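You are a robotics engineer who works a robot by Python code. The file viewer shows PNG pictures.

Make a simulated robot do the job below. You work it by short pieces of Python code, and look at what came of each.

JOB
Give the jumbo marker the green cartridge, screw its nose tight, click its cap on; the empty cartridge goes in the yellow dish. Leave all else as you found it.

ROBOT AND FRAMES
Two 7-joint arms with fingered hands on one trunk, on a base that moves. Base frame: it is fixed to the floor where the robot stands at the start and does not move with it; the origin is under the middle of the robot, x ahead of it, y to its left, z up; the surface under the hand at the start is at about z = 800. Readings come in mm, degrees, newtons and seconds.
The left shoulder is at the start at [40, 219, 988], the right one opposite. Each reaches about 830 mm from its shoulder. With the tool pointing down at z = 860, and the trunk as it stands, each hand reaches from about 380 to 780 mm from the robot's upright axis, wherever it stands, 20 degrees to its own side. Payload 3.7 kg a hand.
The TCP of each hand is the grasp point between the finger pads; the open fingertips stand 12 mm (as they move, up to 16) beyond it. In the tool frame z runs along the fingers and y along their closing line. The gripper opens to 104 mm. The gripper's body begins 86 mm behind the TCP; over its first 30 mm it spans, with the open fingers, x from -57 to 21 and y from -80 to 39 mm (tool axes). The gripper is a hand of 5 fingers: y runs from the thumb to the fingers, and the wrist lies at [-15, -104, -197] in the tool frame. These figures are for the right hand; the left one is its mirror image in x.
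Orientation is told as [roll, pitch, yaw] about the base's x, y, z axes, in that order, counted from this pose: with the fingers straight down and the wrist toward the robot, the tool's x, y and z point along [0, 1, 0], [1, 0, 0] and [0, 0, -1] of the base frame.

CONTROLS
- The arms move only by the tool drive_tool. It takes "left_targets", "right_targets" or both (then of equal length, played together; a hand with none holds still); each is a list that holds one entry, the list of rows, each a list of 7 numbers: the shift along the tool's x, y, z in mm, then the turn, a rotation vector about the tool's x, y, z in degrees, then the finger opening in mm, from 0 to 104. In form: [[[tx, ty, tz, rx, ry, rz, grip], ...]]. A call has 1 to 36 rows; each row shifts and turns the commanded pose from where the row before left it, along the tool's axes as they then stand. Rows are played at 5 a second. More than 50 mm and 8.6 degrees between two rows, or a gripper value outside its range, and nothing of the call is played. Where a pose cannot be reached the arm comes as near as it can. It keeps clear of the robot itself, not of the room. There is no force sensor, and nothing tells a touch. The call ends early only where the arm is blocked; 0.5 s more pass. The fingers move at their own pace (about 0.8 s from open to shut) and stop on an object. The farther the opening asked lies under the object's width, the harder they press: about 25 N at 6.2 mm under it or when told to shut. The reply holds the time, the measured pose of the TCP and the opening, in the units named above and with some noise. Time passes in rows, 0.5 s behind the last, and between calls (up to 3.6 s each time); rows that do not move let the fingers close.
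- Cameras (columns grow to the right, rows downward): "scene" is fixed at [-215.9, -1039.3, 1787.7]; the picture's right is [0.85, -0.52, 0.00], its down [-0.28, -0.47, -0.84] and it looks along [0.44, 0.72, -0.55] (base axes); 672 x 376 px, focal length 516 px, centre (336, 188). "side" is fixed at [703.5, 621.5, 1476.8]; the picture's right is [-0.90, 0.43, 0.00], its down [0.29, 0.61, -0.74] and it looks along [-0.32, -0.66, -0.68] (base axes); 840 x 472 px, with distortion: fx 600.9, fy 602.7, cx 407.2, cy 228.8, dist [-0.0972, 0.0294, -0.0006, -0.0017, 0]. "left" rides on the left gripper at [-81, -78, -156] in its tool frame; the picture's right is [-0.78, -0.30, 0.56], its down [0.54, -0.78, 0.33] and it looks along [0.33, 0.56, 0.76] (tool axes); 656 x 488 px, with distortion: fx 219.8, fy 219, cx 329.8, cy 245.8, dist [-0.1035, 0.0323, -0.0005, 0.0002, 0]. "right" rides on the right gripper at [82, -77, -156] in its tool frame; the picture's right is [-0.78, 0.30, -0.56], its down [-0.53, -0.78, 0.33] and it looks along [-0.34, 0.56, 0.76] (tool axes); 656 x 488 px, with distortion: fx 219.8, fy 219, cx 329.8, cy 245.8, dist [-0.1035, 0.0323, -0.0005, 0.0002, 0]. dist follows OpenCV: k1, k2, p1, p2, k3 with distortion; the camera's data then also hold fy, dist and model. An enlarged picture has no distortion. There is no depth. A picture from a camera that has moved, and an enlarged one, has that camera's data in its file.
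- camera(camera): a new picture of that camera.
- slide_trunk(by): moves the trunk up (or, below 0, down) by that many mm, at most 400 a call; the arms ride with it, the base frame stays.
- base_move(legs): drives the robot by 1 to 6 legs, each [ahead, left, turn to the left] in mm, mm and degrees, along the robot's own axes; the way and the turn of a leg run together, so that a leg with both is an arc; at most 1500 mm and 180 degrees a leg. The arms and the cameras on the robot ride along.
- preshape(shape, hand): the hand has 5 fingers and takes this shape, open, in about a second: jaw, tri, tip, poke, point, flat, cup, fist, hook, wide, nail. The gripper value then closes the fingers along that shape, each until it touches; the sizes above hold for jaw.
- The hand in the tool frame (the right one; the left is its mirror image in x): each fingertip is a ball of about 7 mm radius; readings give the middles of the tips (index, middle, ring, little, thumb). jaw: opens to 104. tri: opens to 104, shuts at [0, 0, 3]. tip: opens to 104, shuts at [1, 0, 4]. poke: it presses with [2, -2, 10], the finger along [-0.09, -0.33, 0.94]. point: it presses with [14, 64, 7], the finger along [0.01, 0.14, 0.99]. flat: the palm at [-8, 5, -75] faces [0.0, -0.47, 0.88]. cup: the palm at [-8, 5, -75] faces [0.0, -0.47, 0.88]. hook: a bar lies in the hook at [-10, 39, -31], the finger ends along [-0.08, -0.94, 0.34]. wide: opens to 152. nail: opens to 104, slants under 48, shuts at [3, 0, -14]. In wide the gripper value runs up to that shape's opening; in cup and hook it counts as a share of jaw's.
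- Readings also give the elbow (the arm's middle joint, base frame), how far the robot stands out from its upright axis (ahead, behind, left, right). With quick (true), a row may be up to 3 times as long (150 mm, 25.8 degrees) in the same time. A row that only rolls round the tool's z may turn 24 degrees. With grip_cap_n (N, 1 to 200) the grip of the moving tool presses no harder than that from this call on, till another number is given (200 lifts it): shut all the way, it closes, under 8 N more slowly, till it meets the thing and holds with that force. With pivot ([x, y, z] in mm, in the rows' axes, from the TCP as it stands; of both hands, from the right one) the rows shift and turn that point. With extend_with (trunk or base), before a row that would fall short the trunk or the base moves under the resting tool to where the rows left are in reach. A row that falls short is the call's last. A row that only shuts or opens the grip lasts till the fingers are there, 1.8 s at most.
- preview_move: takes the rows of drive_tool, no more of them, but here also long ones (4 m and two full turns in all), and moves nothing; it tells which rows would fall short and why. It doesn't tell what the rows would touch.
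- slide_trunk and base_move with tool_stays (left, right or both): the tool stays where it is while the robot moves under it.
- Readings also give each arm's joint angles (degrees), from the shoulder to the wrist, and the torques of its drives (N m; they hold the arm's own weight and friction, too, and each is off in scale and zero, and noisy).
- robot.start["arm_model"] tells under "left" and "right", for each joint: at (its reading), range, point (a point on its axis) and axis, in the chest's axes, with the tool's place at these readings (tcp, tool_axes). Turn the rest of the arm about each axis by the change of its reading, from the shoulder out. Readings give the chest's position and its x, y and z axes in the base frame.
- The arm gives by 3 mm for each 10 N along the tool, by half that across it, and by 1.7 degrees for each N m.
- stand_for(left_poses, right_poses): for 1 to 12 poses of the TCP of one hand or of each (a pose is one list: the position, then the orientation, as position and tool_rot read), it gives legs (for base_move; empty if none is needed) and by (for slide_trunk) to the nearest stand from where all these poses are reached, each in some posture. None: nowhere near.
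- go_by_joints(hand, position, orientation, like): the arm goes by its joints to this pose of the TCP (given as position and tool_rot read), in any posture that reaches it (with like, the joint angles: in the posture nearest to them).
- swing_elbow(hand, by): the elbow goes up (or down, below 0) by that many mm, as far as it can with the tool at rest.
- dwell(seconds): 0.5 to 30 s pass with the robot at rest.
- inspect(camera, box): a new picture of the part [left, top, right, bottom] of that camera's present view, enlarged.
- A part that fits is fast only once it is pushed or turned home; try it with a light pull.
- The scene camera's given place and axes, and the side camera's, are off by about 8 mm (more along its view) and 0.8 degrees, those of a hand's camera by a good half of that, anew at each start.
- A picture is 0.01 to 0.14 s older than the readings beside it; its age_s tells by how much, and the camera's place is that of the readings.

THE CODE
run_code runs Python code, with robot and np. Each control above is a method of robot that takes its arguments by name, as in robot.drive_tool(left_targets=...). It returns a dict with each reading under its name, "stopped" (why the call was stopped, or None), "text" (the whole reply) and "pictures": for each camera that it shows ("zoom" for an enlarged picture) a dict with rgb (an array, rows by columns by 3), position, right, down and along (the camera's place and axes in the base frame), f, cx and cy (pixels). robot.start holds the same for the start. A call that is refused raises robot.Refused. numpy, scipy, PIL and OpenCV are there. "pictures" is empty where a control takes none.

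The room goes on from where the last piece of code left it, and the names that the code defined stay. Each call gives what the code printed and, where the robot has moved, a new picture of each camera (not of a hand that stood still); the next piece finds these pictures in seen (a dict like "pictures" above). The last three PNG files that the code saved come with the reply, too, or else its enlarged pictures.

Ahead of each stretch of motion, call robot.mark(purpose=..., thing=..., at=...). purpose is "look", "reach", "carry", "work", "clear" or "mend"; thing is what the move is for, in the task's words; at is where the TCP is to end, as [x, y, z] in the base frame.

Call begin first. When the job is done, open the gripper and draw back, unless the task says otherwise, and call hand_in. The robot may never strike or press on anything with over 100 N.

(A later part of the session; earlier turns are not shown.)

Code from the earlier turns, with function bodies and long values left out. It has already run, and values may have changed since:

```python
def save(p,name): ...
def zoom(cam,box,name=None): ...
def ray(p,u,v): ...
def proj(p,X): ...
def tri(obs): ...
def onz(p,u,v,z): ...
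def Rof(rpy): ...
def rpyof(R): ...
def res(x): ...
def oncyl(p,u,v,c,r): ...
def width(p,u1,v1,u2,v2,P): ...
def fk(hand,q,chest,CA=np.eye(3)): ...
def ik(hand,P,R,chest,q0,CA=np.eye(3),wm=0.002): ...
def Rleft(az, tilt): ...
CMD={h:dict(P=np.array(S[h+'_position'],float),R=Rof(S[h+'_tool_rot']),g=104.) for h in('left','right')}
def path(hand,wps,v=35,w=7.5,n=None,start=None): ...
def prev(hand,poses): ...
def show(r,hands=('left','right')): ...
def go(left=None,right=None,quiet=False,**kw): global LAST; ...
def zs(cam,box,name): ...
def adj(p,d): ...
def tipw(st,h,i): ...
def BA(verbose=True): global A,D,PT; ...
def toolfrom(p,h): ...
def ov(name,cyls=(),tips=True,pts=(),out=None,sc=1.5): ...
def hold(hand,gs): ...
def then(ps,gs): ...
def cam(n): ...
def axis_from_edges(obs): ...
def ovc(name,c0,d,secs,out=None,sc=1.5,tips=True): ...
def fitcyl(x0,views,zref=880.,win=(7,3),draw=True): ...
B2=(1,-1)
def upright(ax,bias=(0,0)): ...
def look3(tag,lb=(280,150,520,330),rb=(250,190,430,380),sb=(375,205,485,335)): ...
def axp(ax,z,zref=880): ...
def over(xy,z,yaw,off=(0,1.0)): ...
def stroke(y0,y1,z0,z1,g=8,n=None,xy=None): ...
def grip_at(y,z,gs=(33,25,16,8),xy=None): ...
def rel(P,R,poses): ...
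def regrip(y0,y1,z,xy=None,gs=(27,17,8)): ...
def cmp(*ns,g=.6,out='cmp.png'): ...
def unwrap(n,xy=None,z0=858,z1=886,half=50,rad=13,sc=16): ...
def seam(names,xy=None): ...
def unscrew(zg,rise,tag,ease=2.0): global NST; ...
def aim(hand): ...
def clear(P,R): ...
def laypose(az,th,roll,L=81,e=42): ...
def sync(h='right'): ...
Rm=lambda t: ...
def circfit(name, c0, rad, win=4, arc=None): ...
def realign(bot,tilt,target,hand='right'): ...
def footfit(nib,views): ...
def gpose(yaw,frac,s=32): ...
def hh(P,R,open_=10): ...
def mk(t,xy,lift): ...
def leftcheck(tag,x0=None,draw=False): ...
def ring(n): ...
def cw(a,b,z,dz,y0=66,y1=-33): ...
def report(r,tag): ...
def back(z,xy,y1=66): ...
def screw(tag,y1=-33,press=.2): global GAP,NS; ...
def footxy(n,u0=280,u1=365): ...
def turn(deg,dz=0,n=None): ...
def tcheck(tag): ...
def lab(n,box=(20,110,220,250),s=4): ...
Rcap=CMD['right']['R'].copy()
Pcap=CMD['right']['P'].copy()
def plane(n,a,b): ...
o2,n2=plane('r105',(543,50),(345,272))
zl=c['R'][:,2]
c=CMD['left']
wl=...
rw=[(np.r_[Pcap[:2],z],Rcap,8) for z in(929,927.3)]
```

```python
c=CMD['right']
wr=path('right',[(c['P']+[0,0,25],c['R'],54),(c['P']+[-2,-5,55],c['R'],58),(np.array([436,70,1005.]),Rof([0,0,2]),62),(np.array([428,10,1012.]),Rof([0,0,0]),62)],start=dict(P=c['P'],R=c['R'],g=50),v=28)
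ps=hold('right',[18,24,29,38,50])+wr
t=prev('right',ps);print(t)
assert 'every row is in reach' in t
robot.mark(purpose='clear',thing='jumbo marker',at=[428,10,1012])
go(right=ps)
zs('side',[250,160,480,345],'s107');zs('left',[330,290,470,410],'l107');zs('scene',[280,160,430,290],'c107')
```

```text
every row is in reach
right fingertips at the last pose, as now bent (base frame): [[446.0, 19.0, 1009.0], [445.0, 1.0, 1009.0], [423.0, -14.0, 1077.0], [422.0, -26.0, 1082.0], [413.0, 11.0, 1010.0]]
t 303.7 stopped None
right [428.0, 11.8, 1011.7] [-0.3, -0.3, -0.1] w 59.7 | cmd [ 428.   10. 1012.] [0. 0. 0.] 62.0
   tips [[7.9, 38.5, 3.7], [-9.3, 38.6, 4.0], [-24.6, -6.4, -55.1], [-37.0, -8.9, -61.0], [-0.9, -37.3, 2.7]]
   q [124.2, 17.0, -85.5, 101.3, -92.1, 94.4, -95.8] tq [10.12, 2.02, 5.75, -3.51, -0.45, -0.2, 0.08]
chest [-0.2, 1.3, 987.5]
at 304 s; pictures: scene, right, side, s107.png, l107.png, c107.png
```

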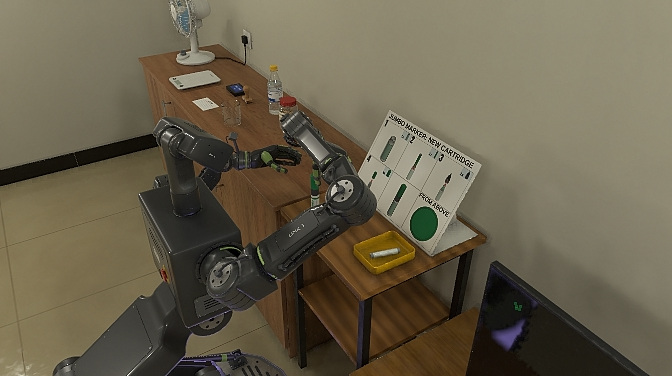

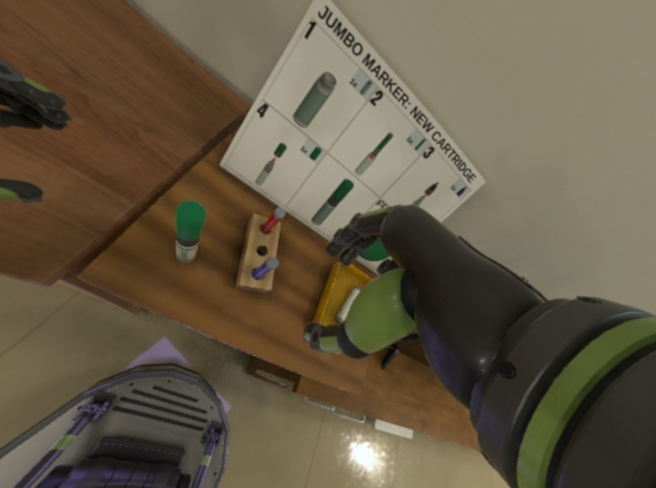

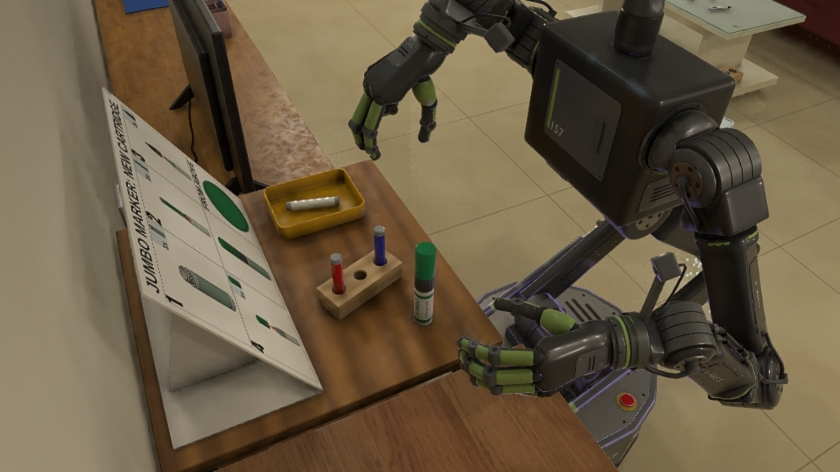

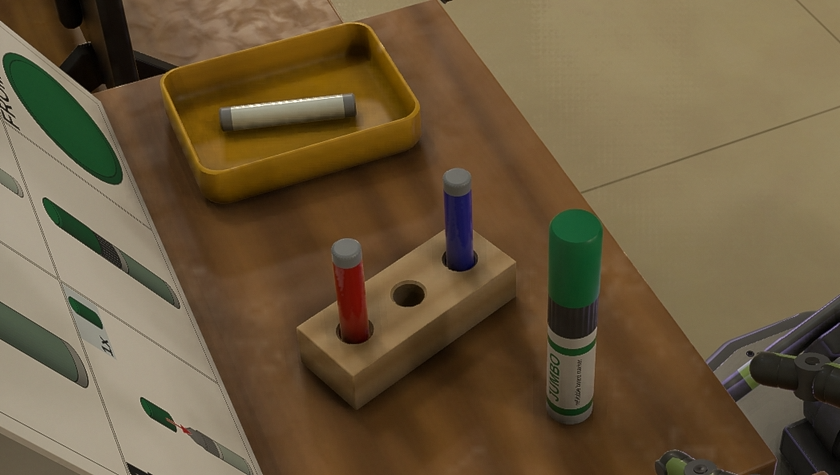

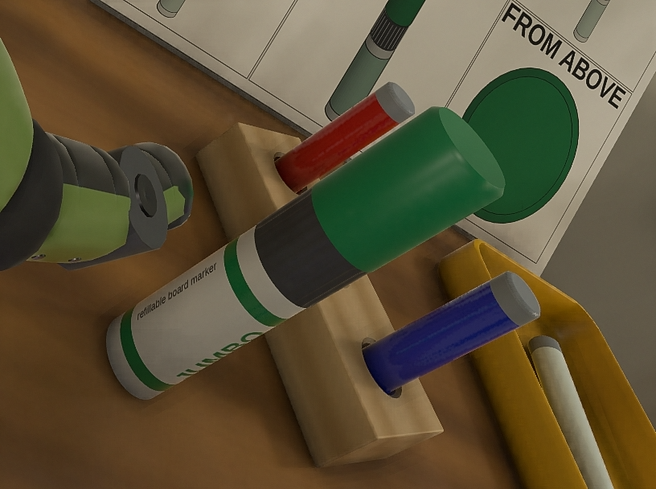

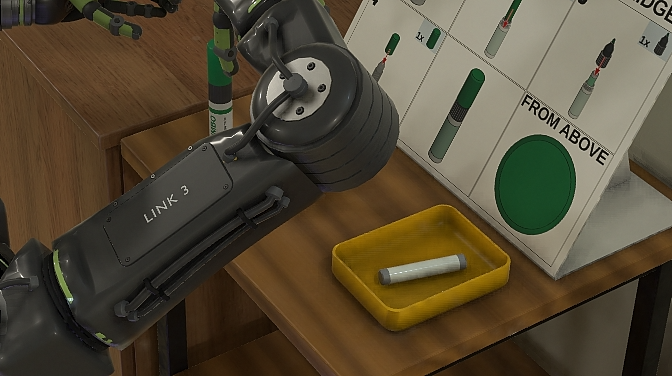

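Request:
hand_in()

```text
Handed in.
```

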